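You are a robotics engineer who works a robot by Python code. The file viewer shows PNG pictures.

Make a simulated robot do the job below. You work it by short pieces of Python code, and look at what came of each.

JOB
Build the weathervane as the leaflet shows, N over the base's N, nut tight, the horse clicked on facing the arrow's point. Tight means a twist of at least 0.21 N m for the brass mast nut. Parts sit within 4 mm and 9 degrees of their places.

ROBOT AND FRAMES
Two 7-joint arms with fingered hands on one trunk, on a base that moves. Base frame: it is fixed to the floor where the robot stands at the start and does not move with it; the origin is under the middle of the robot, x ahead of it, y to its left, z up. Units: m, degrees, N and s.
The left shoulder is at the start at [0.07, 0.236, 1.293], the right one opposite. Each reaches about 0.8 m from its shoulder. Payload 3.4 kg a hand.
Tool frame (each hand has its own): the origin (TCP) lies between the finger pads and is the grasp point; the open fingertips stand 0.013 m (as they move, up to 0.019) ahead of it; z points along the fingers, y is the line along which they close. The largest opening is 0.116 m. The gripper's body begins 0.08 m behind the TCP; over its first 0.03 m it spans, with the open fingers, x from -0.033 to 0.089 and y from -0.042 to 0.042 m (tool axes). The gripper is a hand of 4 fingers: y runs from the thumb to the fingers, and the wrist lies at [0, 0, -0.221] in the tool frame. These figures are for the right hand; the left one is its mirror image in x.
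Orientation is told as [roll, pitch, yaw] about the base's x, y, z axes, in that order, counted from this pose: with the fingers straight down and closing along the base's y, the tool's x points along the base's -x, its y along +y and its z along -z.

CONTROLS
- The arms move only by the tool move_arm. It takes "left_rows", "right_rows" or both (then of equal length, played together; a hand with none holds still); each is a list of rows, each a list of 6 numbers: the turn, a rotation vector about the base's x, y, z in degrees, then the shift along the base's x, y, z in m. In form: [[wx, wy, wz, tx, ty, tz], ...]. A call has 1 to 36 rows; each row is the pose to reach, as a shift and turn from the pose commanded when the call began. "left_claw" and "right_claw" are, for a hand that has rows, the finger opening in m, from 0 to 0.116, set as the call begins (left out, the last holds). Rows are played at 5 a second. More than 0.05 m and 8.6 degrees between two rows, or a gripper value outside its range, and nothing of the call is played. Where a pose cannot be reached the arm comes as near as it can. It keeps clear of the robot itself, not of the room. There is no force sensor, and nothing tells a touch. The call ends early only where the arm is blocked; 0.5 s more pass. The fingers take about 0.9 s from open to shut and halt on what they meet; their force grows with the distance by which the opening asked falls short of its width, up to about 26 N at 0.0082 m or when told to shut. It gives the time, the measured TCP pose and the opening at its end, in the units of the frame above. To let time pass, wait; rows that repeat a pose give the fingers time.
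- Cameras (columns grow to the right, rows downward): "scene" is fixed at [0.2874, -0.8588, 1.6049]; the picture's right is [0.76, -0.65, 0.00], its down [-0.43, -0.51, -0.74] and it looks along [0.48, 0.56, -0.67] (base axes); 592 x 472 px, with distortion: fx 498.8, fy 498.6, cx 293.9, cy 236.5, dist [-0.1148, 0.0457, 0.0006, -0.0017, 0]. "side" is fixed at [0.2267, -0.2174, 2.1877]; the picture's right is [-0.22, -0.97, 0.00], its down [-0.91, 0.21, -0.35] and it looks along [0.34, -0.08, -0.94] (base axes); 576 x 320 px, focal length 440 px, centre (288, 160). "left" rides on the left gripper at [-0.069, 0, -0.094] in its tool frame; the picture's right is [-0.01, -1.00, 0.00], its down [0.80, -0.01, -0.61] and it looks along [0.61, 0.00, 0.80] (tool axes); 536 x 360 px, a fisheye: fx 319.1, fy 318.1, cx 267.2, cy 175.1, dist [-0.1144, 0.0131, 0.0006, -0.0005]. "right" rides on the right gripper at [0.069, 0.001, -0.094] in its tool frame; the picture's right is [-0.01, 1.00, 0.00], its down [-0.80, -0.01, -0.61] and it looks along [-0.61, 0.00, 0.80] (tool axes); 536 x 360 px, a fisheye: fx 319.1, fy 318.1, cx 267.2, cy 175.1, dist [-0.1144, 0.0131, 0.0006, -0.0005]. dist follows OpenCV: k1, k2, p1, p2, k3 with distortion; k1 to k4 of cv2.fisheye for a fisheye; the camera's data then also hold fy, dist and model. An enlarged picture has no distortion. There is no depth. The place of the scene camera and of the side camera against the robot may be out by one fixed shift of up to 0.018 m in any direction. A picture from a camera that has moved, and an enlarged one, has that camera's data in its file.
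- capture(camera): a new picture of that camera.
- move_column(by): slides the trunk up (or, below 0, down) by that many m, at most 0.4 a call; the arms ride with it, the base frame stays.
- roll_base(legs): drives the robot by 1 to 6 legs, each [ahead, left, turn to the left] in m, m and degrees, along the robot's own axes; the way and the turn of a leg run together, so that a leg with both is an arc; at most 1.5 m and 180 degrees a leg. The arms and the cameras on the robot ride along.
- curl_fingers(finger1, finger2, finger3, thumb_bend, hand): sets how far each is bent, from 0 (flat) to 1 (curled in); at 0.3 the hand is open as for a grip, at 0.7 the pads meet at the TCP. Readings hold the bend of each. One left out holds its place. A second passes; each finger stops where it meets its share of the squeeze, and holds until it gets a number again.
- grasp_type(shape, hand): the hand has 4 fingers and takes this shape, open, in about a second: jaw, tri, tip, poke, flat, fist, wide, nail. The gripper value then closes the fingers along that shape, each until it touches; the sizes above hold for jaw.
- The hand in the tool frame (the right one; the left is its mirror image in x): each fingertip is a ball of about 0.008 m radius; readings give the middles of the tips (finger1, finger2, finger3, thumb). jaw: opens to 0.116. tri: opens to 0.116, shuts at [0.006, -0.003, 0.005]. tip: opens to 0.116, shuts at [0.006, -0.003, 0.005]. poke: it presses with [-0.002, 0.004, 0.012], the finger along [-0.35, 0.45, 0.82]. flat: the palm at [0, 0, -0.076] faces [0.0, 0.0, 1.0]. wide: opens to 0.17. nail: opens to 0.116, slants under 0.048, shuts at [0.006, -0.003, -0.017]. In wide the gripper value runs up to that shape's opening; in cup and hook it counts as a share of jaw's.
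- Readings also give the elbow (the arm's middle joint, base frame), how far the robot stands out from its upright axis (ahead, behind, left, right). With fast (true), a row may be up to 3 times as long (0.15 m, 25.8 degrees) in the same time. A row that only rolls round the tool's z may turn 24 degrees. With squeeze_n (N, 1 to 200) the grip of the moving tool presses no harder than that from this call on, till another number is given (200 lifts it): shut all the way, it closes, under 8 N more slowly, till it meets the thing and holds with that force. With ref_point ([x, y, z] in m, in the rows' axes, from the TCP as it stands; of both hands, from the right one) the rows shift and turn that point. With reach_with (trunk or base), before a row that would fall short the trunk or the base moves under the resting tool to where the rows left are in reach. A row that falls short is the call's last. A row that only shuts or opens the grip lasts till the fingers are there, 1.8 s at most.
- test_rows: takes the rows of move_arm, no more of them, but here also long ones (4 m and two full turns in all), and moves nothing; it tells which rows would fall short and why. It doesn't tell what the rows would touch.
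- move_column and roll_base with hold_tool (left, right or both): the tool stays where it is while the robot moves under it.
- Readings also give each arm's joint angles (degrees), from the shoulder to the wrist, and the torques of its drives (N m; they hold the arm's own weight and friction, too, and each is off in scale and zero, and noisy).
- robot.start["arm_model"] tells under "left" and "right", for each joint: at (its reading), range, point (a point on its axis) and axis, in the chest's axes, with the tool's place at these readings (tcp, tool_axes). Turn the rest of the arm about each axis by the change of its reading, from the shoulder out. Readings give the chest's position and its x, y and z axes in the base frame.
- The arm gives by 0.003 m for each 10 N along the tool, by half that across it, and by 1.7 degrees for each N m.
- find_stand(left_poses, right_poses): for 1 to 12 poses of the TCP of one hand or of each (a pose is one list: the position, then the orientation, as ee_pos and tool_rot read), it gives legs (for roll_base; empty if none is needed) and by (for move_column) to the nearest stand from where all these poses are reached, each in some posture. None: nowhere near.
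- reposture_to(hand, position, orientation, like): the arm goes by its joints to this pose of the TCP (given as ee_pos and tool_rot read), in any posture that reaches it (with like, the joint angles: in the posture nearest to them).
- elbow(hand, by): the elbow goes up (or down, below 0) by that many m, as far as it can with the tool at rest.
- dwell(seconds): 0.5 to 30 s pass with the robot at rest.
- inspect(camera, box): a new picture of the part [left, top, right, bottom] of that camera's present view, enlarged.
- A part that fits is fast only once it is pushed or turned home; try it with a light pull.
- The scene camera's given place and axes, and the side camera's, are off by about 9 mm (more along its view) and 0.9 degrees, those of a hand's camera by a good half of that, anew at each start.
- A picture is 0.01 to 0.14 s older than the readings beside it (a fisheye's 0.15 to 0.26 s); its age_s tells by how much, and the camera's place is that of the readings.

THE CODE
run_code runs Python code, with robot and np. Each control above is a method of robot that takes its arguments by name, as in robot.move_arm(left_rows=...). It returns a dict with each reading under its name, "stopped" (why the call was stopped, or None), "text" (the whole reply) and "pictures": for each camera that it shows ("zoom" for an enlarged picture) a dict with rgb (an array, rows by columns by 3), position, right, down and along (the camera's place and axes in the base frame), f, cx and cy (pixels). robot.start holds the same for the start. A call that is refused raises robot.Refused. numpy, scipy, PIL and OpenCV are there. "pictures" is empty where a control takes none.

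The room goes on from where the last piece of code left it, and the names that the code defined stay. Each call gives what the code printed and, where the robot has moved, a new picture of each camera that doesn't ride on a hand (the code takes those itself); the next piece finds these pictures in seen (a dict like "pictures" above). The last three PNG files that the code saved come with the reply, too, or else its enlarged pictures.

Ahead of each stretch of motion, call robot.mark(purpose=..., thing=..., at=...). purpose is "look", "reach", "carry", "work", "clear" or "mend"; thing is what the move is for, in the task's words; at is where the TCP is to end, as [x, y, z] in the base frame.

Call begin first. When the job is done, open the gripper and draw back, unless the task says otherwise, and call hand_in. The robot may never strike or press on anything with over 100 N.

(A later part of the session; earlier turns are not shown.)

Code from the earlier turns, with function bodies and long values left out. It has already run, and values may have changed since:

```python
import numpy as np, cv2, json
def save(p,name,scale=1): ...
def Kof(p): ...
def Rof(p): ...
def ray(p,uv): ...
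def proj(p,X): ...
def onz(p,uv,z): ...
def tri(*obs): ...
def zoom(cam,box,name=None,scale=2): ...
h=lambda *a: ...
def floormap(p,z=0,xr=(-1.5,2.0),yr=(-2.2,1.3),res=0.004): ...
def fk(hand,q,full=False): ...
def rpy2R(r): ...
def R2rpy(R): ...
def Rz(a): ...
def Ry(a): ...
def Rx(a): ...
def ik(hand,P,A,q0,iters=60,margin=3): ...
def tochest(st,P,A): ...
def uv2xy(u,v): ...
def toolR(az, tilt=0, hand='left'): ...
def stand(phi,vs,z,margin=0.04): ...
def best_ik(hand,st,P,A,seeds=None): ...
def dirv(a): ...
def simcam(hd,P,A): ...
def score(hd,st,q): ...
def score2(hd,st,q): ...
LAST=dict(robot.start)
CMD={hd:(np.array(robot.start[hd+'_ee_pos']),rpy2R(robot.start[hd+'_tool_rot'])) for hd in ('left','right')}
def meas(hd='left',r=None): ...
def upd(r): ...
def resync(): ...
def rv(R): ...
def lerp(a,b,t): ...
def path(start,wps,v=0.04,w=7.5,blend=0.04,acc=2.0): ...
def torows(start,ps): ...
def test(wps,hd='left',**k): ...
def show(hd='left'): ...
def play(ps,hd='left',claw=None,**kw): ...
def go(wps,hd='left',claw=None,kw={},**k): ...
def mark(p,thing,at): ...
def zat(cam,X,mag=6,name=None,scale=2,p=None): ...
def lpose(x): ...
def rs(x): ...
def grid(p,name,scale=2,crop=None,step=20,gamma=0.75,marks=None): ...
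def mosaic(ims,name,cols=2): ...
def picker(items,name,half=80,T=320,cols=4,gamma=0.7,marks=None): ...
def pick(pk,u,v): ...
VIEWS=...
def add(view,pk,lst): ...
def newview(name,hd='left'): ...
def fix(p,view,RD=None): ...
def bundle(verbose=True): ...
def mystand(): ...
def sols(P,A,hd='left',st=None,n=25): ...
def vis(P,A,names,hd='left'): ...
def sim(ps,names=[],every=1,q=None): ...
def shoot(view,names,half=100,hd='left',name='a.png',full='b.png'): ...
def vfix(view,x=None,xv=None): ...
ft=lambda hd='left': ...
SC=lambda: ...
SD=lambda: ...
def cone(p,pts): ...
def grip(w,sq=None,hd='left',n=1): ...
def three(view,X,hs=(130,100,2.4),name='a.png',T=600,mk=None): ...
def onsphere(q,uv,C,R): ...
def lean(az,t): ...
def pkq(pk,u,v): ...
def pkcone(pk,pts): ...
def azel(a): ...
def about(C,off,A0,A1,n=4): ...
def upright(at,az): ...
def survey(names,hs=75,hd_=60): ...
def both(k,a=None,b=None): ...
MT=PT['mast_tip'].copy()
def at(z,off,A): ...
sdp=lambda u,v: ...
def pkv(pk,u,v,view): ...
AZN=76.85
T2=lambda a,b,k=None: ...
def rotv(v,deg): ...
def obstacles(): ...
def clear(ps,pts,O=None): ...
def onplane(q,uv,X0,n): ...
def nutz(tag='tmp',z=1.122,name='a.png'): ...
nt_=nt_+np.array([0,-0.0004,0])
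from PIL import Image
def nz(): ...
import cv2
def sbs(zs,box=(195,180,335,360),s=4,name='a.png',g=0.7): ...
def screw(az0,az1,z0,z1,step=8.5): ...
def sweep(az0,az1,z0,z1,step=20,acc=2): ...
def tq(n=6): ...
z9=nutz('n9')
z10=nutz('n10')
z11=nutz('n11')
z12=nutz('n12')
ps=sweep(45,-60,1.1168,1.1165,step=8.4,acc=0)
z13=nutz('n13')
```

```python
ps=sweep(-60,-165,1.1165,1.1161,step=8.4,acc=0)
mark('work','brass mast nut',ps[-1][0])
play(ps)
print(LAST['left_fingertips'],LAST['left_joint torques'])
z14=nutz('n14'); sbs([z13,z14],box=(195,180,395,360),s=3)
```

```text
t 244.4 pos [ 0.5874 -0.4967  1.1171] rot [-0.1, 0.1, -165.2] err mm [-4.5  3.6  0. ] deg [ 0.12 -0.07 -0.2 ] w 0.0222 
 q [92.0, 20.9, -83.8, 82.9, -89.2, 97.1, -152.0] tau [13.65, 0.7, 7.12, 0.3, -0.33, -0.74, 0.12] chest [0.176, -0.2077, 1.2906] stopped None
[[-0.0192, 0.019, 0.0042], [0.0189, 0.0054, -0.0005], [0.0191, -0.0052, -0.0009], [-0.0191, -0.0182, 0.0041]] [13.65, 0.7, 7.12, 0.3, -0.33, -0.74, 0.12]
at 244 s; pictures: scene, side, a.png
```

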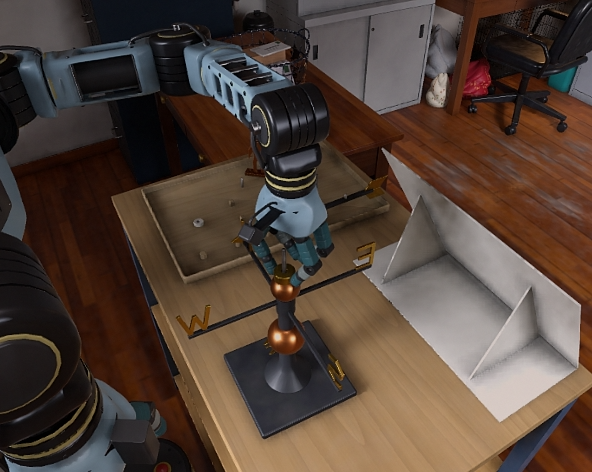

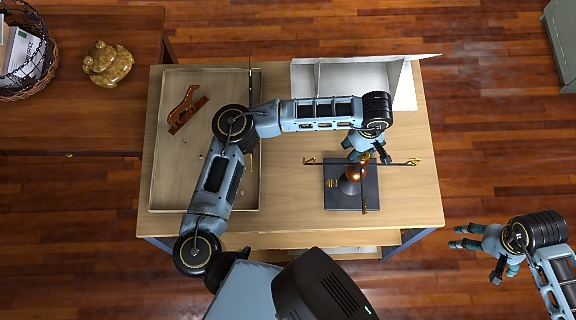

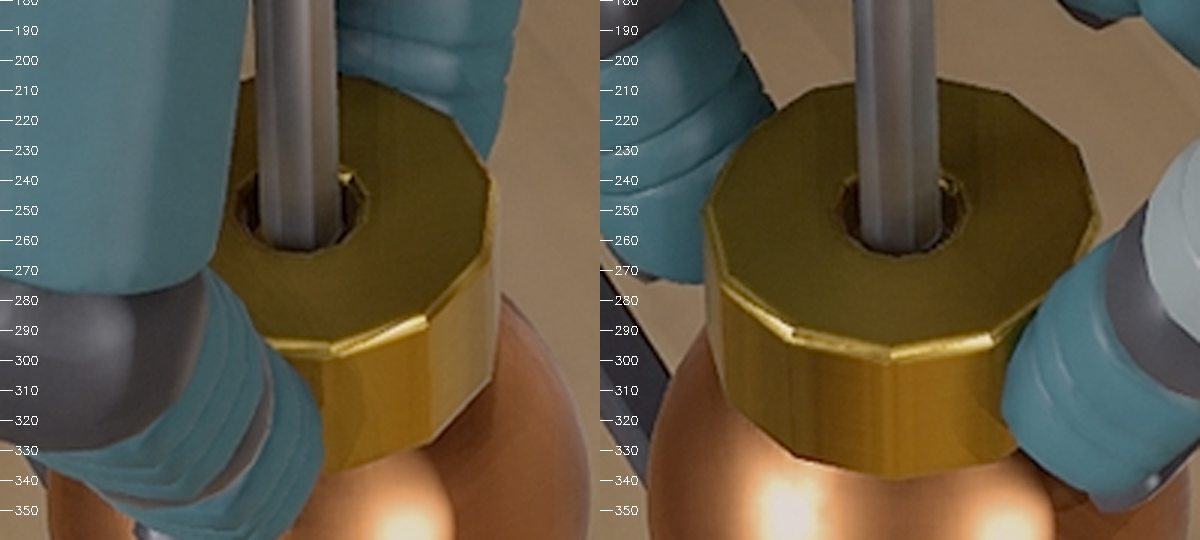

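```python
ps=sweep(-165,135,1.1161,1.1164,step=20)
mark('reach','brass mast nut',ps[-1][0])
grip(0.05)
play(ps,fast=True)
ps=sweep(135,30,1.1164,1.1160,step=8.4,acc=0)
mark('work','brass mast nut',ps[-1][0])
grip(0.013,200)
print(LAST['left_fingertips'],LAST['left_joint torques'])
z15=nutz('n15')
play(ps)
print(LAST['left_fingertips'],LAST['left_joint torques'])
z16=nutz('n16'); sbs([z14,z15,z16],box=(215,180,375,360),s=3)
```

```text
t 245.8 pos [ 0.5882 -0.4978  1.118 ] rot [0.0, 0.2, -165.1] err mm [-3.7  2.5  0.9] deg [ 0.05 -0.19 -0.1 ] w 0.0501 
 q [92.0, 21.0, -83.8, 83.1, -89.1, 97.1, -151.6] tau [12.48, 1.21, 5.97, 0.17, -0.04, 0.08, 0.11] chest [0.1761, -0.2091, 1.2894] stopped None
[[-0.0191, 0.0333, 0.0045], [0.019, 0.0327, 0.0056], [0.0191, -0.0324, 0.0037], [-0.0187, -0.0329, 0.0043]] [0.53, 0.53, 0.54, 0.52]
t 249.8 pos [ 0.5832 -0.5143  1.1179] rot [-0.5, -0.3, 134.9] err mm [-4.1  2.8  0.5] deg [ 0.57 -0.14 -0.1 ] w 0.0502 
 q [96.6, 17.0, -89.6, 77.9, -84.4, 93.9, 147.2] tau [12.93, 1.77, 5.78, -0.24, -0.02, 0.12, 0.14] chest [0.1766, -0.2102, 1.2876] stopped None
t 250.9 pos [ 0.5855 -0.5155  1.1175] rot [-0.3, -0.2, 134.8] err mm [-1.8  1.6  0.1] deg [ 0.35 -0.07 -0.2 ] w 0.0228 
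 q [96.5, 17.2, -89.6, 78.1, -84.4, 93.8, 147.2] tau [13.77, 1.38, 6.99, -0.1, 0.03, -0.09, 0.1] chest [0.1771, -0.21, 1.2875] stopped None
[[-0.0186, 0.0191, 0.0042], [0.019, 0.0047, -0.0011], [0.0187, -0.0047, -0.0006], [-0.0184, -0.0184, 0.0026]] [0.63, 0.73, 0.73, 0.61]
[[-0.0186, 0.0191, 0.0042], [0.019, 0.0047, -0.0011], [0.0187, -0.0047, -0.0006], [-0.0184, -0.0184, 0.0026]] [13.77, 1.38, 6.99, -0.1, 0.03, -0.09, 0.1]
t 254.1 pos [ 0.5557 -0.5115  1.1161] rot [0.1, -0.1, 29.8] err mm [-4.3  1.9 -0.9] deg [ 0.14 -0.04 -0.2 ] w 0.0219 
 q [94.7, 16.9, -86.9, 83.0, -86.1, 95.0, 47.4] tau [13.59, 1.7, 6.76, -0.94, -0.79, -0.07, 0.0] chest [0.1747, -0.2098, 1.2876] stopped None
[[-0.0186, 0.0191, 0.0042], [0.019, 0.0047, -0.0011], [0.0187, -0.0047, -0.0006], [-0.0184, -0.0184, 0.0026]] [13.59, 1.7, 6.76, -0.94, -0.79, -0.07, 0.0]
at 254 s; pictures: scene, side, a.png
```

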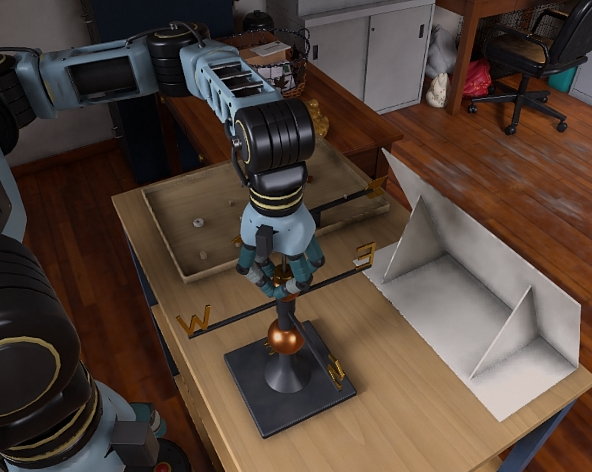

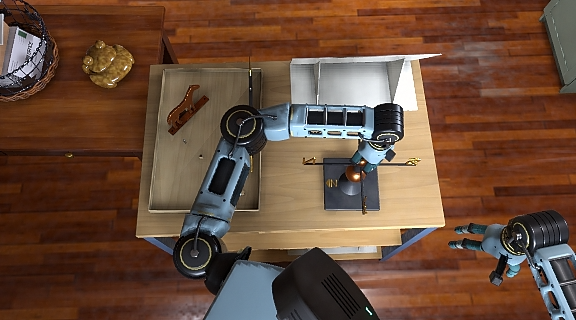

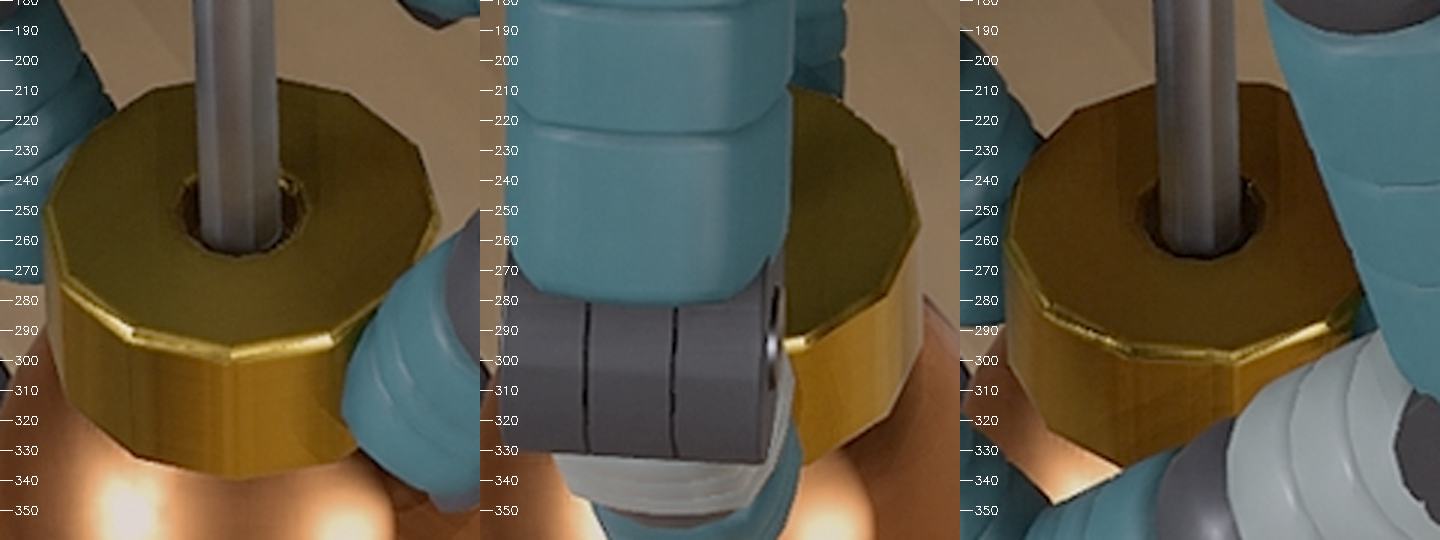

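```python
ps=sweep(30,-15,1.1160,1.1158,step=6,acc=0)
mark('work','brass mast nut',ps[-1][0])
play(ps)
print(LAST['left_fingertips'],LAST['left_joint torques'])
z17=nutz('n17'); sbs([z16,z17],box=(195,180,395,360),s=3)
```

```text
t 256.3 pos [ 0.5544 -0.4975  1.1165] rot [0.2, 0.1, -14.9] err mm [-3.9  2.7 -0.3] deg [0.22 0.05 0.1 ] w 0.0214 
 q [93.9, 19.7, -85.8, 87.3, -86.5, 95.7, 4.2] tau [13.47, 1.59, 6.77, -1.22, -0.97, -0.12, 0.02] chest [0.1746, -0.2095, 1.2876] stopped None
[[-0.0186, 0.0191, 0.0042], [0.019, 0.0047, -0.0011], [0.0187, -0.0047, -0.0006], [-0.019, -0.0184, 0.0043]] [13.47, 1.59, 6.77, -1.22, -0.97, -0.12, 0.02]
at 256 s; pictures: scene, side, a.png
```

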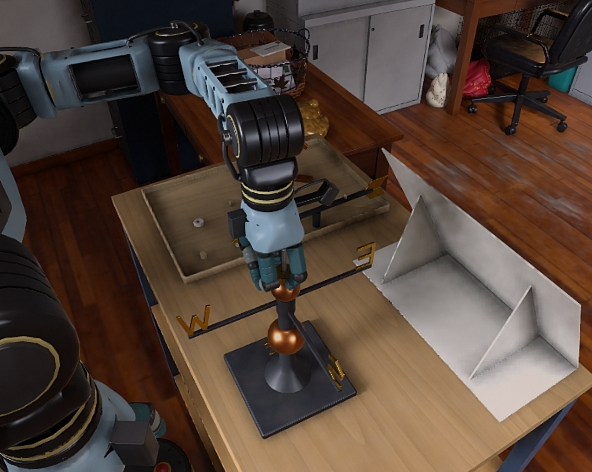

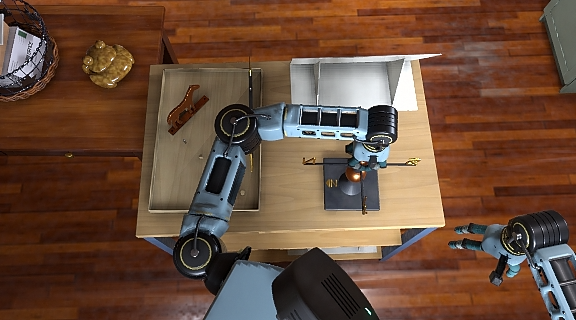

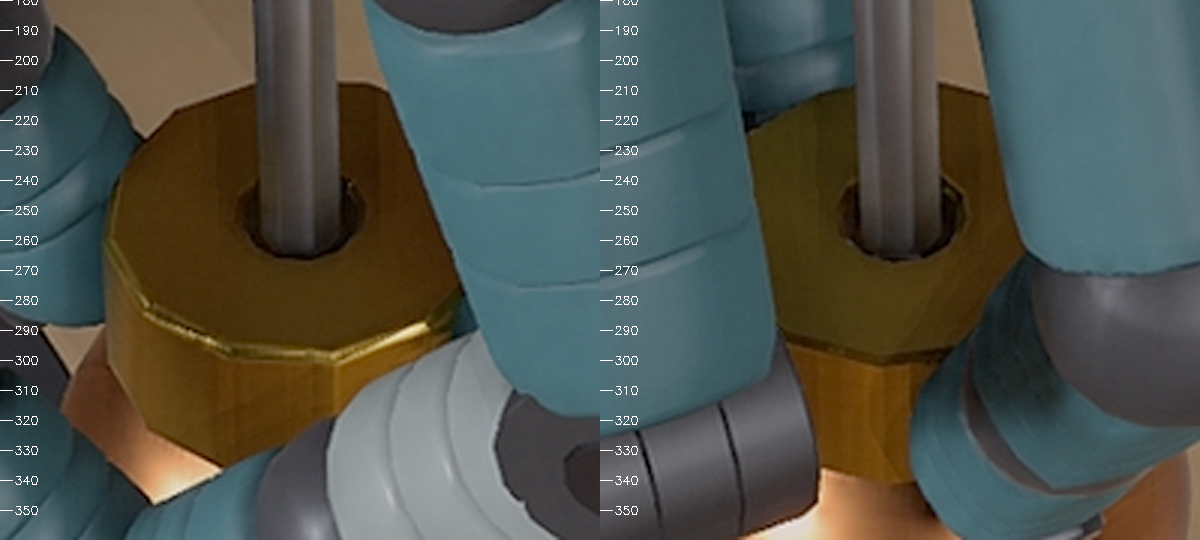

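```python
ps=sweep(-15,-60,1.1158,1.1157,step=6,acc=0)
mark('work','brass mast nut',ps[-1][0])
play(ps)
print(LAST['left_fingertips'],LAST['left_joint torques'])
z18=nutz('n18'); sbs([z17,z18],box=(195,180,395,360),s=3)
```

```text
t 258.4 pos [ 0.563  -0.4875  1.1154] rot [0.0, 0.4, -59.8] err mm [-3.4  2.2 -1.3] deg [0.35 0.2  0.2 ] w 0.0212 
 q [93.1, 22.2, -84.9, 89.3, -87.0, 96.5, -41.3] tau [13.29, 1.41, 7.05, -1.24, -1.01, -0.33, 0.04] chest [0.1741, -0.2086, 1.2869] stopped None
[[-0.0186, 0.0191, 0.0042], [0.019, 0.0047, -0.0011], [0.0187, -0.0047, -0.0006], [-0.019, -0.0184, 0.0043]] [13.29, 1.41, 7.05, -1.24, -1.01, -0.33, 0.04]
at 258 s; pictures: scene, side, a.png
```

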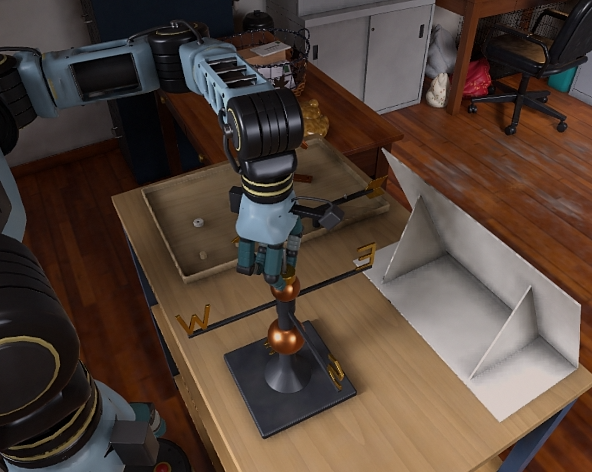

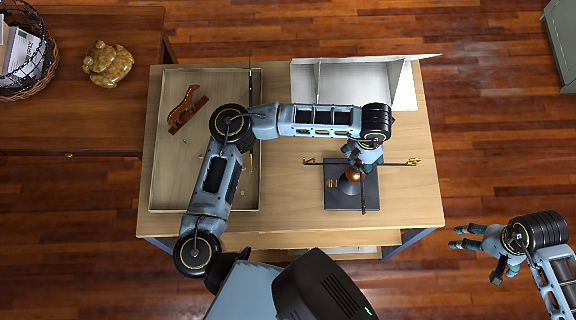

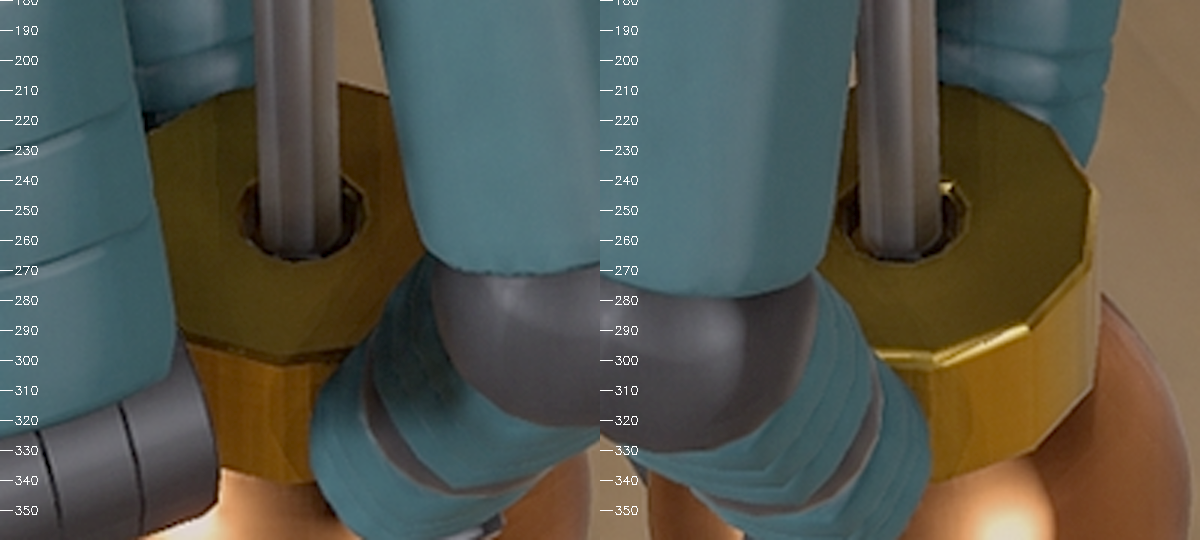

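```python
ps=sweep(-60,-120,1.1157,1.1155,step=7.5,acc=0)
mark('work','brass mast nut',ps[-1][0])
play(ps)
print(LAST['left_fingertips'],LAST['left_joint torques'])
z19=nutz('n19'); sbs([z18,z19],box=(195,180,395,360),s=3)
```

```text
t 260.5 pos [ 0.5809 -0.4856  1.1158] rot [-0.3, 0.3, -119.8] err mm [-3.   4.1 -0.7] deg [0.41 0.11 0.2 ] w 0.0212 
 q [92.9, 22.8, -84.9, 86.9, -87.4, 96.7, -104.3] tau [13.45, -0.12, 7.14, -0.28, -0.32, -0.72, -0.2] chest [0.1759, -0.2071, 1.2876] stopped None
[[-0.0186, 0.0191, 0.0042], [0.019, 0.0047, -0.0011], [0.0187, -0.0047, -0.0006], [-0.0186, -0.0184, 0.0041]] [13.45, -0.12, 7.14, -0.28, -0.32, -0.72, -0.2]
at 261 s; pictures: scene, side, a.png
```

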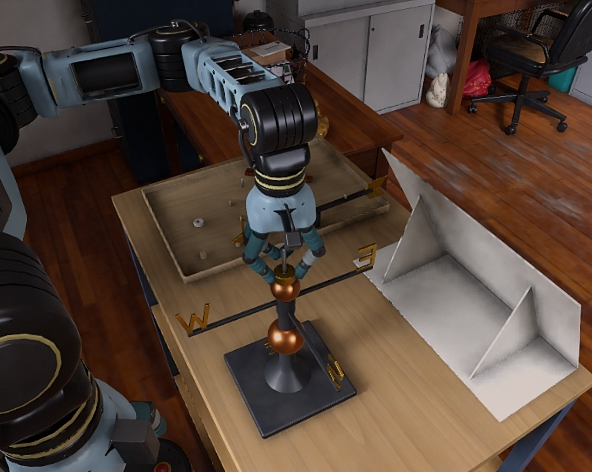

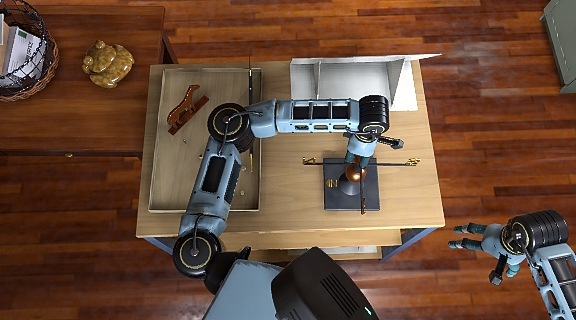

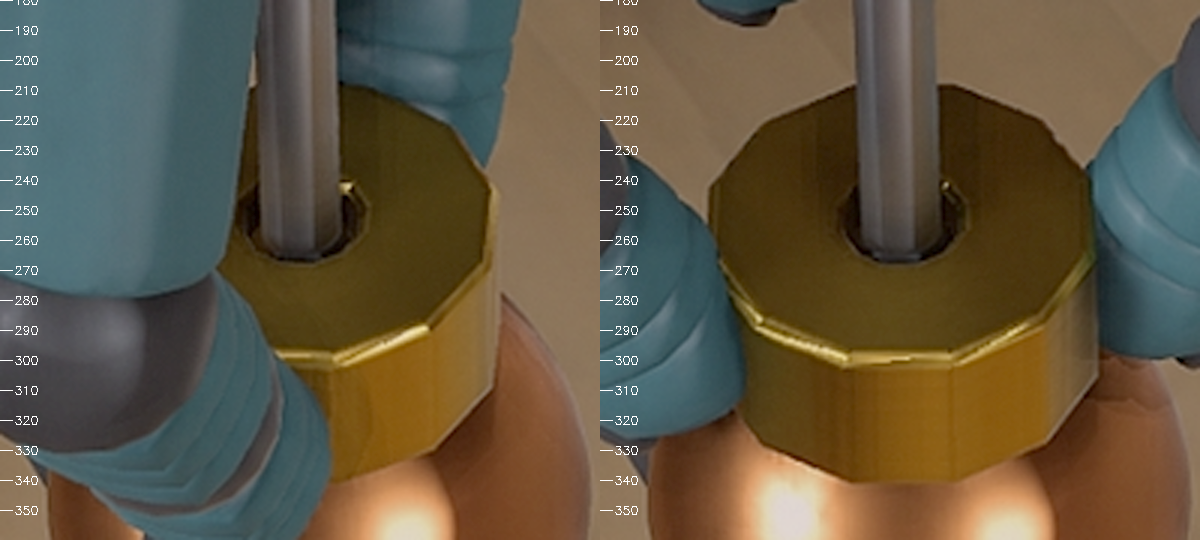

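```python
sc=SC(); sd=SD()
def ends(az,z,r=0.15): return np.r_[MT[:2],z]+r*dirv(az)
print(dirv(0))
items=[]
for lab,X in [('N',ends(AZN,1.044)),('S',ends(AZN+180,1.044)),('E',ends(AZN-90,1.060)),('W',ends(AZN+90,1.060))]:
    z=zat('scene',X,6,p=sc); z=fix(z,'scene') if False else z
    items.append((lab,X,z))
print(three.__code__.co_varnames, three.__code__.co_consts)
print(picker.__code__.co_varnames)
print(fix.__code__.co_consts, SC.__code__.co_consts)
```

```text
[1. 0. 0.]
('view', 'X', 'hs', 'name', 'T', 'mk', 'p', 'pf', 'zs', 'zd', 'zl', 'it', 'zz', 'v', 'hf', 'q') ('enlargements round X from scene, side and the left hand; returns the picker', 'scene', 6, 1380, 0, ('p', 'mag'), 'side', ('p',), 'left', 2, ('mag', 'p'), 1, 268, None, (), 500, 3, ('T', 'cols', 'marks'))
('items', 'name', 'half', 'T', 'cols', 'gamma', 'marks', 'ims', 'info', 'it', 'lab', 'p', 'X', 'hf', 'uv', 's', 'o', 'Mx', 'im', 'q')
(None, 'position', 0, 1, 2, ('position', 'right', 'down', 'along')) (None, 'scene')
at 261 s; pictures: 606_zoom.png, 607_zoom.png, 608_zoom.png
```

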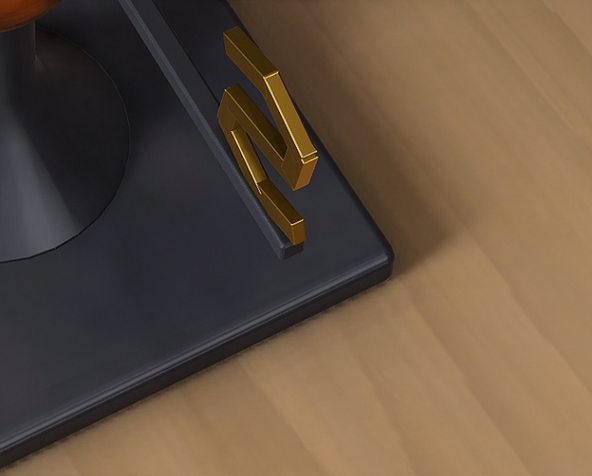

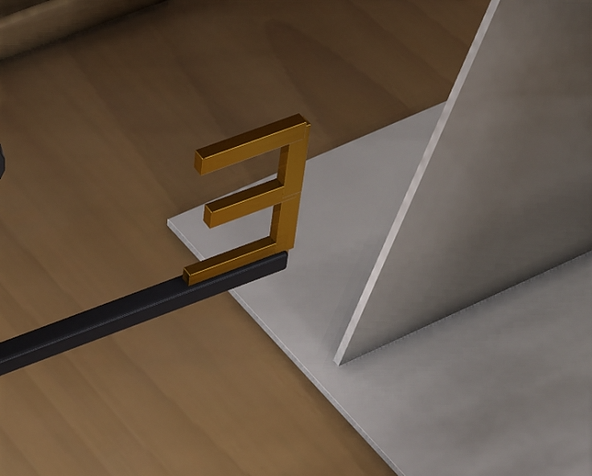

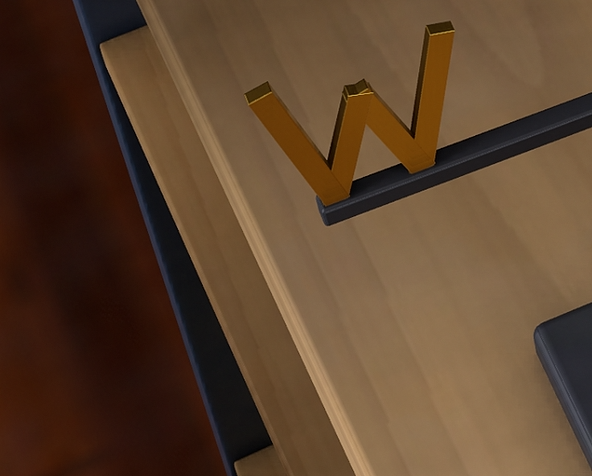

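```python
Z={l:(X,z) for l,X,z in items}
def bear(l,uv,zz):
    p=fix(Z[l][1],'scene'); X=onz(p,uv,zz); return X
S_=bear('S',(291,252),1.044); E_=bear('E',(287,260),1.060); W_=bear('W',(323,211),1.060)
print(S_,E_,W_)
for l,X,nom in (('S',S_,AZN-180),('E',E_,AZN-90),('W',W_,AZN+90)):
    d=X[:2]-MT[:2]; print(l,np.degrees(np.arctan2(d[1],d[0]))-nom,np.linalg.norm(d))
d=E_-W_; print('EW',np.degrees(np.arctan2(d[1],d[0]))-(AZN-90))
Image.fromarray(Z['N'][1]['rgb']).save('a.png')
```

```text
[ 0.5378 -0.654   1.044 ] [ 0.7144 -0.5429  1.06  ] [ 0.4363 -0.4685  1.06  ]
S -0.8834643293192244 0.15381878447690747
E -2.1750207852850494 0.14440509364128157
W -1.4902070868327826 0.14344856961868202
EW -1.8337517512672488
at 261 s; pictures: a.png
```

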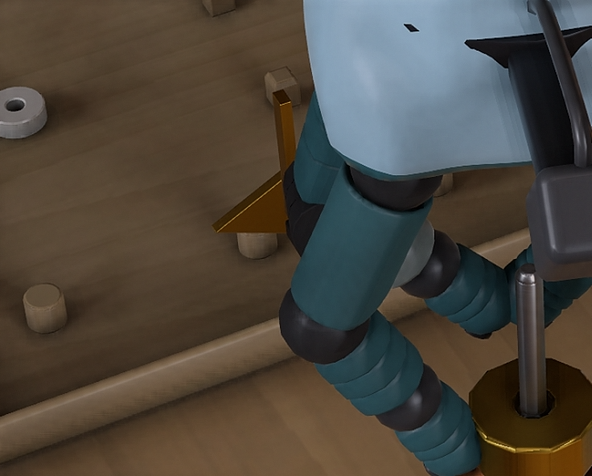

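```python
scb=robot.capture(camera='scene')['pictures']['scene']['rgb']
ps=sweep(-120,-140,1.1155,1.1155,step=4,acc=0)
mark('work','brass mast nut',ps[-1][0])
play(ps)
print(LAST['left_fingertips'],LAST['left_joint torques'])
z20=nutz('n20'); sbs([z19,z20],box=(195,180,395,360),s=3)
zS=zat('scene',ends(AZN+180,1.044),6,p=sc)
Image.fromarray(np.hstack([Z['S'][1]['rgb'],zS['rgb']])).save('b.png')
```

```text
t 262.5 pos [ 0.5817 -0.4949  1.1161] rot [0.0, -0.2, -140.2] err mm [-6.8 -1.3 -0.4] deg [-0.13  0.15 -0.2 ] w 0.0212 
 q [92.7, 22.3, -84.5, 85.4, -87.9, 96.4, -125.6] tau [13.96, 5.35, 5.1, -1.34, -1.26, 1.5, 0.13] chest [0.1744, -0.212, 1.288] stopped None
[[-0.0189, 0.0169, 0.0029], [0.019, 0.0047, -0.0011], [0.0187, -0.0047, -0.0006], [-0.0186, -0.0184, 0.0041]] [13.96, 5.35, 5.1, -1.34, -1.26, 1.5, 0.13]
at 262 s; pictures: scene, side, a.png, b.png
```

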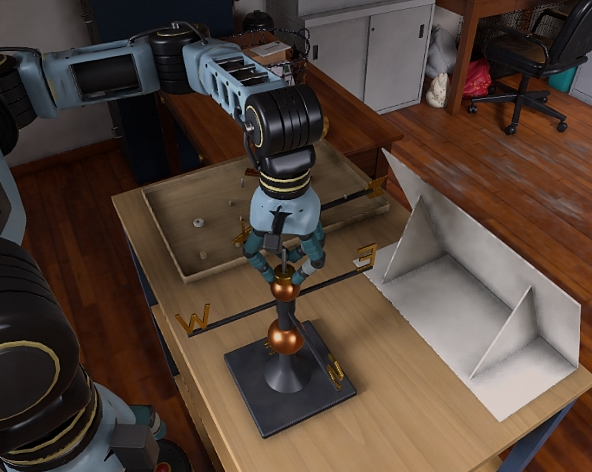

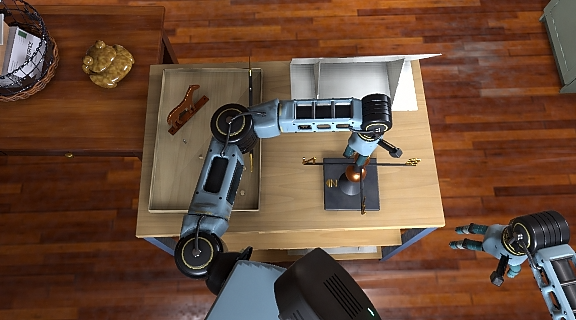

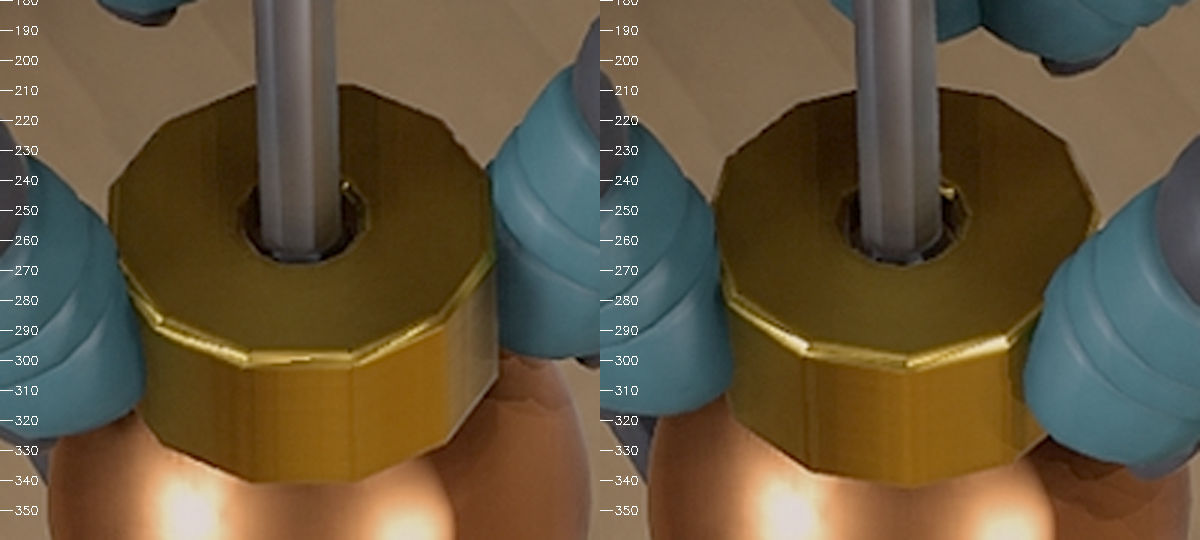

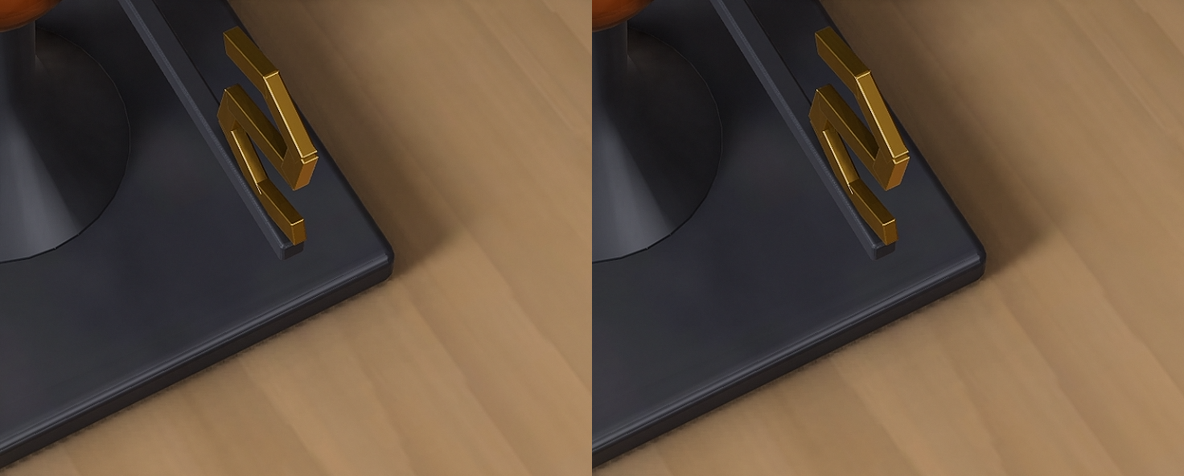

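```python
from scipy.spatial.transform import Rotation as Rot
am=robot.start['arm_model']['left']
print(type(am), am.keys() if isinstance(am,dict) else len(am))
print(am)
```

```text
<class 'dict'> dict_keys(['at', 'range', 'point', 'axis', 'slides', 'tcp', 'tool_axes'])
{'at': [82.43, 26.14, -69.95, 89.11, -97.43, 106.43, -29.31], 'range': [[-66.0, 170.0], [-23.0, 147.0], [-147.0, 147.0], [2.0, 144.0], [-164.0, 164.0], [-115.0, 115.0], [-172.0, 172.0]], 'point': [[0.0667, 0.1702, 0.0001], [0.0667, 0.2371, 0.0001], [0.1397, 0.2732, -0.0095], [0.3232, 0.3334, -0.0235], [0.394, 0.2652, 0.0008], [0.4906, 0.0926, 0.0597], [0.4909, 0.0926, 0.0047]], 'axis': [[0.0, -1.0, 0.0008], [0.1292, 0.0008, 0.9916], [-0.8902, -0.4404, 0.1163], [0.0285, -0.3086, -0.9508], [-0.4684, 0.8362, -0.2854], [0.872, 0.4895, 0.0032], [-0.0041, 0.0008, 1.0]], 'slides': [False, False, False, False, False, False, False], 'tcp': [0.4916, 0.0924, -0.1617], 'tool_axes': [[-1.0, 0.0001, -0.0041], [0.0001, 1.0, -0.0008], [0.0041, -0.0008, -1.0]]}
at 262 s; pictures: none, as the robot has not moved
```

```python
def jac(q,off):
    pts=np.array(am['point'],float); ax=np.array(am['axis'],float); tcp=np.array(am['tcp'],float); T=np.array(am['tool_axes'],float).T
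    T=np.array(am['tool_axes'],float)
    T=T.T.copy()
    for i in range(7):
        R=Rot.from_rotvec(ax[i]/np.linalg.norm(ax[i])*np.radians(q[i]-am['at'][i])).as_matrix()
        for j in range(i+1,7):
            pts[j]=pts[i]+R@(pts[j]-pts[i]); ax[j]=R@ax[j]
        tcp=pts[i]+R@(tcp-pts[i]); T=R@T
    X=tcp+T@np.array(off)
    J=np.array([np.r_[np.cross(ax[i],X-pts[i]),ax[i]] for i in range(7)])
    return J,T,X
def wr(q,tau,tau0,off=(-0.0186,0,0.004)):
    J,T,X=jac(q,off)
    d=np.array(tau)-np.array(tau0)
    sig=np.array([0.5,0.5,0.4,0.3,0.05,0.05,0.03])
    # prior: tilt moments small
    A=np.vstack([J/sig[:,None],np.diag([0,0,0,1/0.15,1/0.15,0])])
    b=np.r_[d/sig,np.zeros(6)]
    w=np.linalg.lstsq(A,b,rcond=None)[0]
    C=np.linalg.inv(A.T@A)
    return np.r_[T.T@w[:3]],w[3:],np.sqrt(C[5,5])
t0=[12.6,1.25,5.93,-0.1,-0.05,0.1,0.10]
D=[('146-180',[93.9,21.1,-85.1,88.7,-86.6,96.4,-14.8],[11.96,1.43,5.79,-1.17,-0.89,-0.09,0.05]),
('-184',[92.3,19.6,-83.3,80.9,-89.0,97.9,-171.3],[11.07,1.63,4.42,0.0,-0.24,0.6,0.01]),
('-64',[93.2,22.7,-84.8,90.0,-87.2,96.4,-45.3],[13.17,2.28,6.7,-0.7,-0.6,0.11,0.12]),
('-180',[92.2,19.9,-83.6,81.3,-89.0,97.6,-167.1],[13.56,0.84,6.48,-0.08,-0.31,-0.01,0.07]),
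('60',[95.8,16.2,-88.0,80.8,-85.5,94.5,76.2],[12.46,2.35,6.14,-0.47,-0.02,0.77,0.07]),
('-15',[94.3,20.0,-85.8,87.6,-86.1,95.7,3.8],[13.11,2.39,6.09,-1.09,-0.7,0.63,0.1]),
('-90',[93.3,23.4,-85.2,89.3,-87.0,96.2,-72.7],[13.39,1.89,6.15,-0.64,-0.81,0.23,0.08]),
('45',[94.7,16.5,-87.2,81.9,-86.2,94.7,62.0],[13.1,1.8,5.99,-0.99,-0.48,0.5,0.04]),
('-60',[92.8,22.5,-84.9,89.9,-87.4,96.1,-41.4],[13.77,2.39,6.7,-0.74,-0.91,-0.25,0.15]),
('-165',[92.0,20.9,-83.8,82.9,-89.2,97.1,-152.0],[13.65,0.7,7.12,0.3,-0.33,-0.74,0.12]),
('30',[94.7,16.9,-86.9,83.0,-86.1,95.0,47.4],[13.59,1.7,6.76,-0.94,-0.79,-0.07,0.0]),
('-15',[93.9,19.7,-85.8,87.3,-86.5,95.7,4.2],[13.47,1.59,6.77,-1.22,-0.97,-0.12,0.02]),
('-60',[93.1,22.2,-84.9,89.3,-87.0,96.5,-41.3],[13.29,1.41,7.05,-1.24,-1.01,-0.33,0.04]),
('-120',[92.9,22.8,-84.9,86.9,-87.4,96.7,-104.3],[13.45,-0.12,7.14,-0.28,-0.32,-0.72,-0.2]),
('-140',[92.7,22.3,-84.5,85.4,-87.9,96.4,-125.6],[13.96,5.35,5.1,-1.34,-1.26,1.5,0.13])]
for l,q,t in D:
    F,M,s=wr(q,t,t0); print(l,F.round(1),M.round(3),round(s,3))
```

```text
146-180 [-3.9 -0.2  1.9] [ 0.073 -0.005 -0.046] 0.033
-184 [ 0.6 -2.   3.5] [ 0.055 -0.048 -0.055] 0.032
-64 [-1.5  1.8 -1.5] [-0.019 -0.011 -0.014] 0.033
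-180 [ 0.5  0.9 -1.6] [ 0.106 -0.078 -0.049] 0.032
60 [-3.   0.4 -1.3] [-0.068  0.081 -0.035] 0.031
-15 [-2.9  1.9 -1.3] [ 0.039  0.016 -0.036] 0.032
-90 [-0.5  2.8 -0.9] [ 0.095 -0.09  -0.075] 0.032
45 [-2.2 -1.1 -1.2] [ 0.035  0.051 -0.038] 0.031
-60 [-3.4  1.3 -1.4] [-0.005 -0.074  0.025] 0.032
-165 [-1.1  3.5 -1.4] [ 0.051 -0.125 -0.049] 0.033
30 [-1.4 -3.  -1.8] [ 0.037 -0.008 -0.045] 0.032
-15 [-3.8 -1.6 -1.4] [ 0.062 -0.004 -0.052] 0.032
-60 [-4.5  1.1 -1.1] [ 0.058 -0.006 -0.082] 0.032
-120 [-3.3  2.2 -1.3] [ 0.043  0.017 -0.342] 0.032
-140 [ 8.3  0.4 -1.9] [ 0.005 -0.08   0.022] 0.033
at 262 s; pictures: none, as the robot has not moved
```

```python
A1=toolR(-141,0); P1=at(1.1157,nt_,A1)
mark('work','brass mast nut',P1)
grip(0.042)
play([(P1,A1)])
t_open=LAST['left_joint torques']
z21=nutz('n21')
grip(0.013,200)
print(wr(LAST['left_joint angles'],LAST['left_joint torques'],t_open))
z22=nutz('n22')
play(sweep(-141,-147,1.1157,1.1157,step=2,acc=0))
print(LAST['left_fingertips'])
print(wr(LAST['left_joint angles'],LAST['left_joint torques'],t_open))
z23=nutz('n23'); sbs([z21,z22,z23],box=(215,180,375,360),s=3)
```

```text
t 263.8 pos [ 0.5848 -0.4901  1.1168] rot [0.0, 0.0, -139.8] err mm [-3.7  3.5  0.3] deg [0.  0.  0.2] w 0.042 
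 q [92.7, 22.4, -84.5, 85.6, -88.0, 96.5, -125.3] tau [12.33, 0.77, 6.06, -0.09, -0.05, 0.05, 0.13] chest [0.1754, -0.2089, 1.2879] stopped None
[[-0.0193, 0.0295, 0.0055], [0.0181, 0.0273, 0.0036], [0.0184, -0.028, 0.0034], [-0.0185, -0.0286, 0.0054]] [0.55, 0.56, 0.56, 0.55]
t 264.3 pos [ 0.5851 -0.4904  1.117 ] rot [-0.2, -0.1, -140.8] err mm [-3.6  3.5  0.3] deg [0.09 0.2  0.2 ] w 0.0422 
 q [92.8, 22.4, -84.5, 85.4, -88.0, 96.6, -126.3] tau [12.83, 0.67, 6.23, -0.19, 0.01, 0.14, 0.11] chest [0.1753, -0.209, 1.2879] stopped None
t 265.5 pos [ 0.5834 -0.4929  1.1161] rot [-0.1, 0.0, -141.1] err mm [-5.3  1.  -0.6] deg [ 0.08  0.06 -0.1 ] w 0.0231 
 q [92.6, 22.2, -84.6, 85.4, -88.1, 96.4, -126.5] tau [13.66, 3.93, 6.27, -1.11, -1.12, 0.68, 0.15] chest [0.1734, -0.2101, 1.2876] stopped None
[[-0.0187, 0.0179, 0.0036], [0.0193, 0.0057, -0.001], [0.0189, -0.0047, -0.0005], [-0.0181, -0.0192, 0.003]] [0.64, 0.73, 0.73, 0.61]
(array([ 5.1043,  2.1402, -1.1874]), array([-0.0371, -0.0914, -0.0015]), np.float64(0.032851259351363044))
t 266.5 pos [ 0.5827 -0.4943  1.1164] rot [-0.3, 0.1, -146.5] err mm [-7.   1.1 -0.3] deg [0.31 0.08 0.5 ] w 0.023 
 q [92.6, 21.9, -84.6, 84.6, -88.1, 96.6, -132.4] tau [13.83, 5.74, 5.7, -1.88, -1.76, 1.16, -0.02] chest [0.1732, -0.2106, 1.2874] stopped None
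[[-0.0194, 0.0167, 0.0027], [0.0193, 0.0057, -0.001], [0.0192, -0.0065, -0.0014], [-0.0191, -0.0185, 0.0032]]
(array([ 9.0655,  2.4076, -0.9652]), array([-0.0777, -0.069 , -0.1755]), np.float64(0.03279645837477687))
at 266 s; pictures: scene, side, a.png
```

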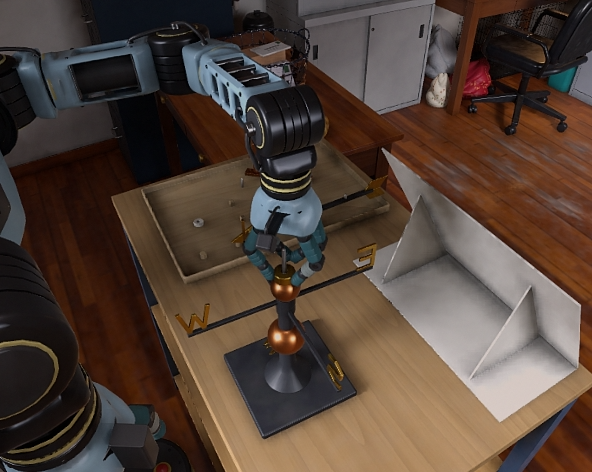

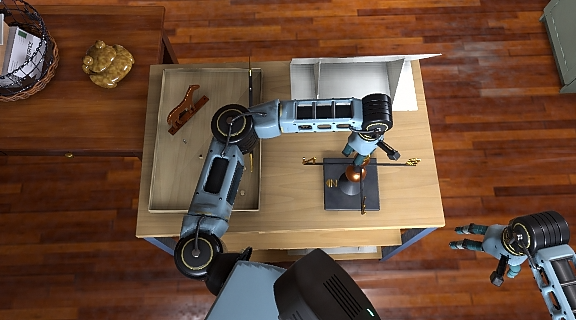

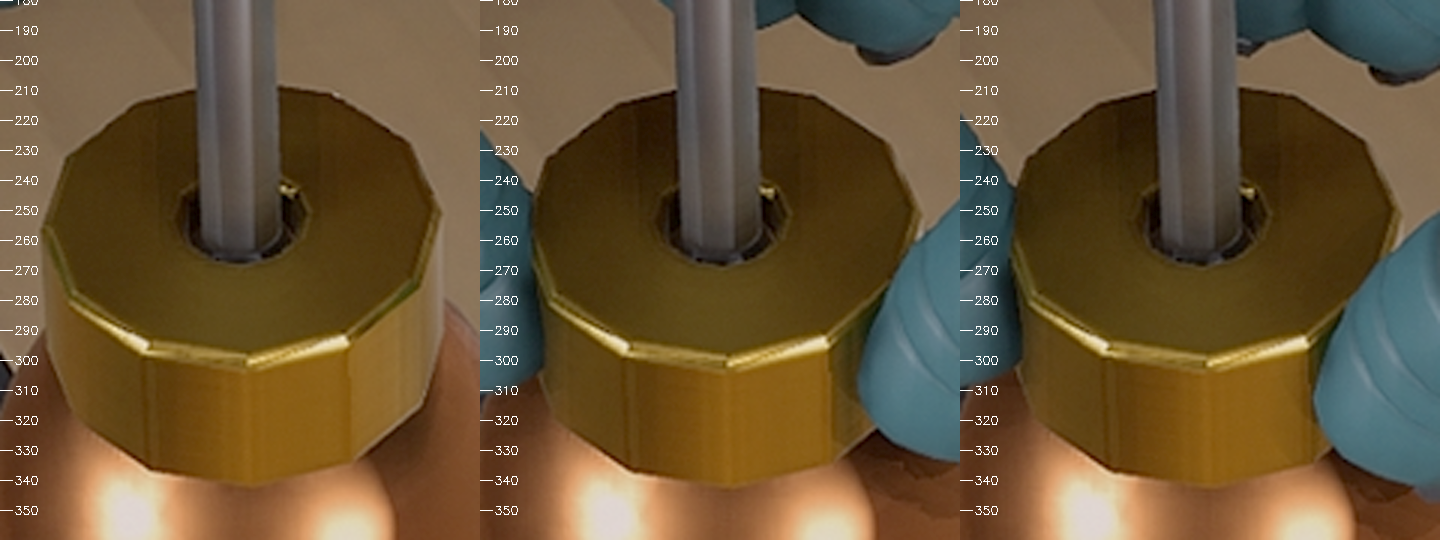

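```python
P,A=CMD['left']
Xn=np.r_[MT[:2],1.1168]
pk=shoot('nutT',[('nut',Xn,230)])
print(VIEWS['nutT'].keys())
im=Image.open('a.png'); print(im.size)
```

```text
dict_keys(['cam', 'P', 'A', 'pic', 'cmd', 'meas'])
(1280, 320)
at 266 s; pictures: b.png, a.png
```

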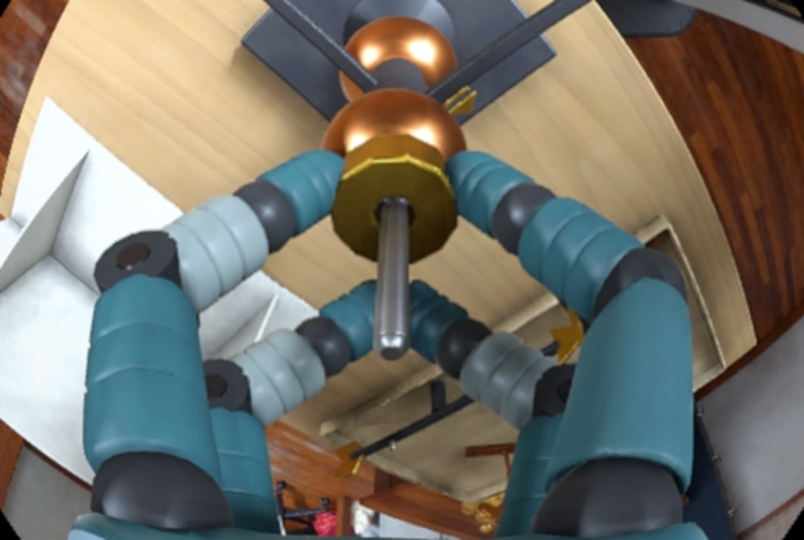

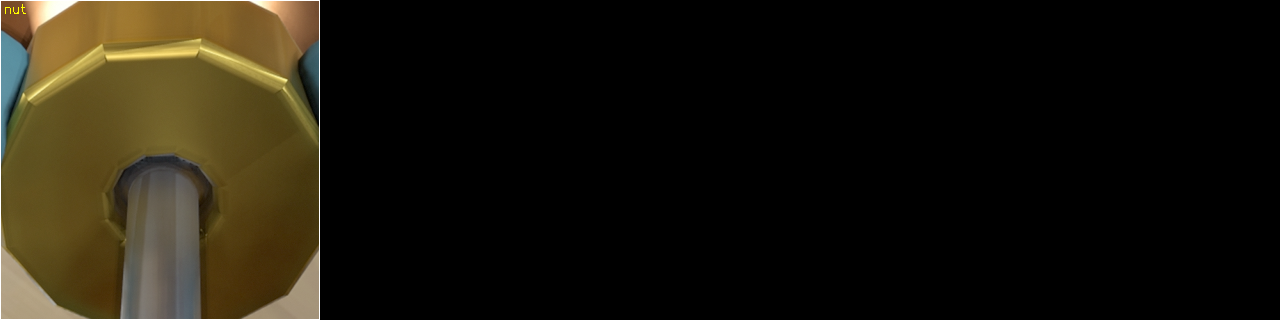

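```python
V=VIEWS['nutT']; pf=fix(V['pic'],'nutT')
print(V['P'],V['cmd'][0],V['meas'][0])
zl=zat('left',Xn,2.5,p=pf)
zf=fix(zl,'nutT')
im=zl['rgb']; Image.fromarray(cv2.resize(im,None,fx=2,fy=2,interpolation=cv2.INTER_CUBIC)).save('a.png')
print(pf['position'], V['A'].T@(pf['position']-V['P']))
```

```text
[ 0.5836 -0.4952  1.1147] [ 0.5897 -0.4954  1.1167] [ 0.5827 -0.4943  1.1164]
[ 0.5301 -0.5324  1.21  ] [-0.0651  0.0015 -0.0953]
at 266 s; pictures: a.png
```

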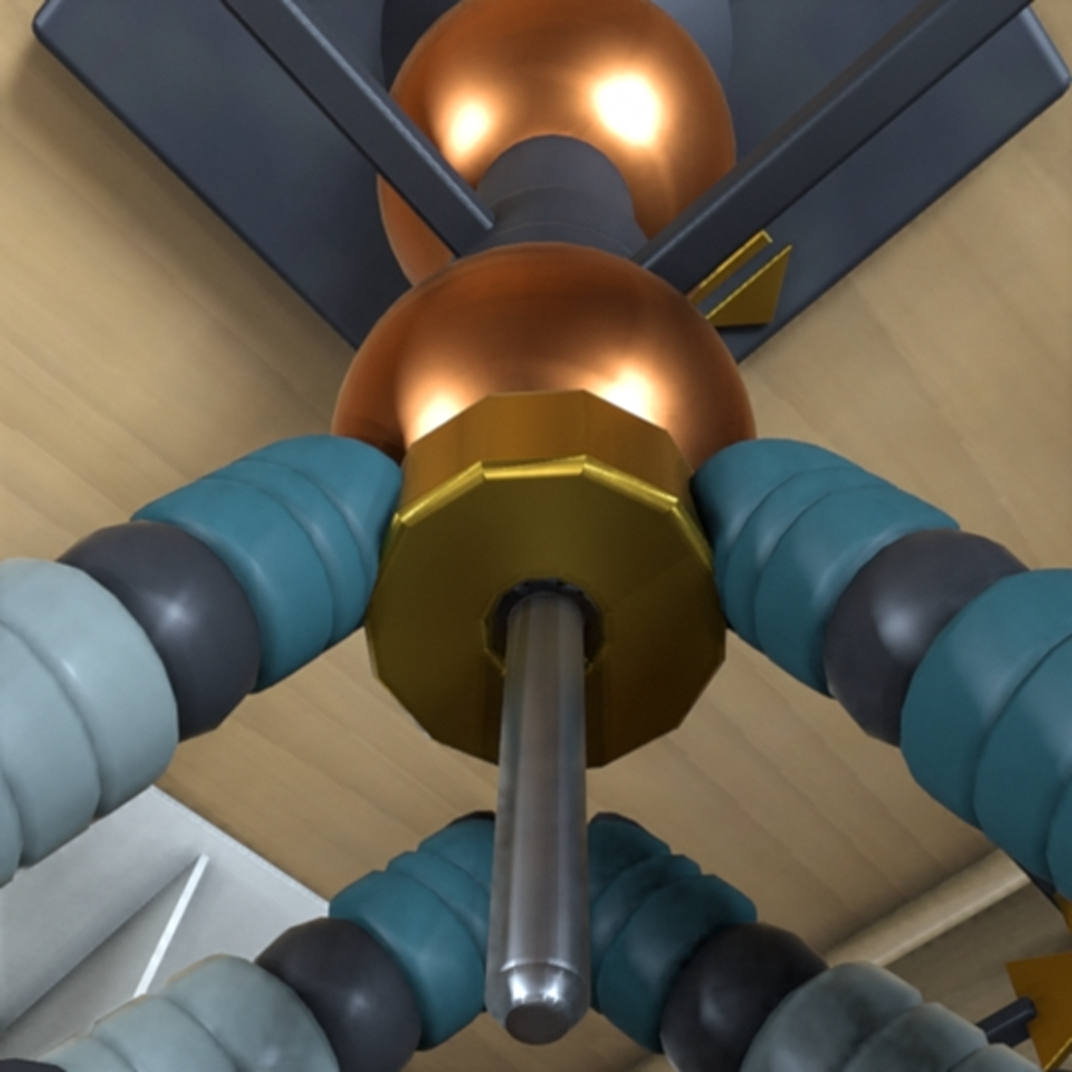

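```python
A_=V['A']; c=A_.T@(zf['position']-V['P'])
def rt(uv):
    r=ray(zf,np.array(uv,float))
    r=r[1] if isinstance(r,tuple) else r
    r=A_.T@np.ravel(r); return r/np.linalg.norm(r)
r1=rt((546/2,620/2)); r2=rt((537/2,1020/2))
ra=rt((366/2,620/2)); rb=rt((727/2,620/2))
ang=np.arccos(ra@rb); d=0.0291/2/np.tan(ang/2)
print(c,r1,r2,d,c+d*r1)
M=np.c_[r1,-r2]; s=np.linalg.lstsq(M,np.array([0,0,0.0417]),rcond=None)[0]
print(s,c+s[0]*r1,c+s[1]*r2)
for t in LAST['left_fingertips']:
    print(t, 2*proj(zf,V['P']+A_@np.array(t)))
```

```text
[-0.0651  0.0015 -0.0953] [0.5151 0.0136 0.857 ] [0.7426 0.0191 0.6695] 0.10861126347810149 [-0.0092  0.003  -0.0023]
[0.1062 0.0737] [-0.0104  0.003  -0.0043] [-0.0104  0.003  -0.046 ]
[-0.0194, 0.0167, 0.0027] [372.8523 475.2852]
[0.0193, 0.0057, -0.001] [519.297  873.4932]
[0.0192, -0.0065, -0.0014] [649.0913 875.971 ]
[-0.0191, -0.0185, 0.0032] [817.2975 477.3479]
at 266 s; pictures: none, as the robot has not moved
```

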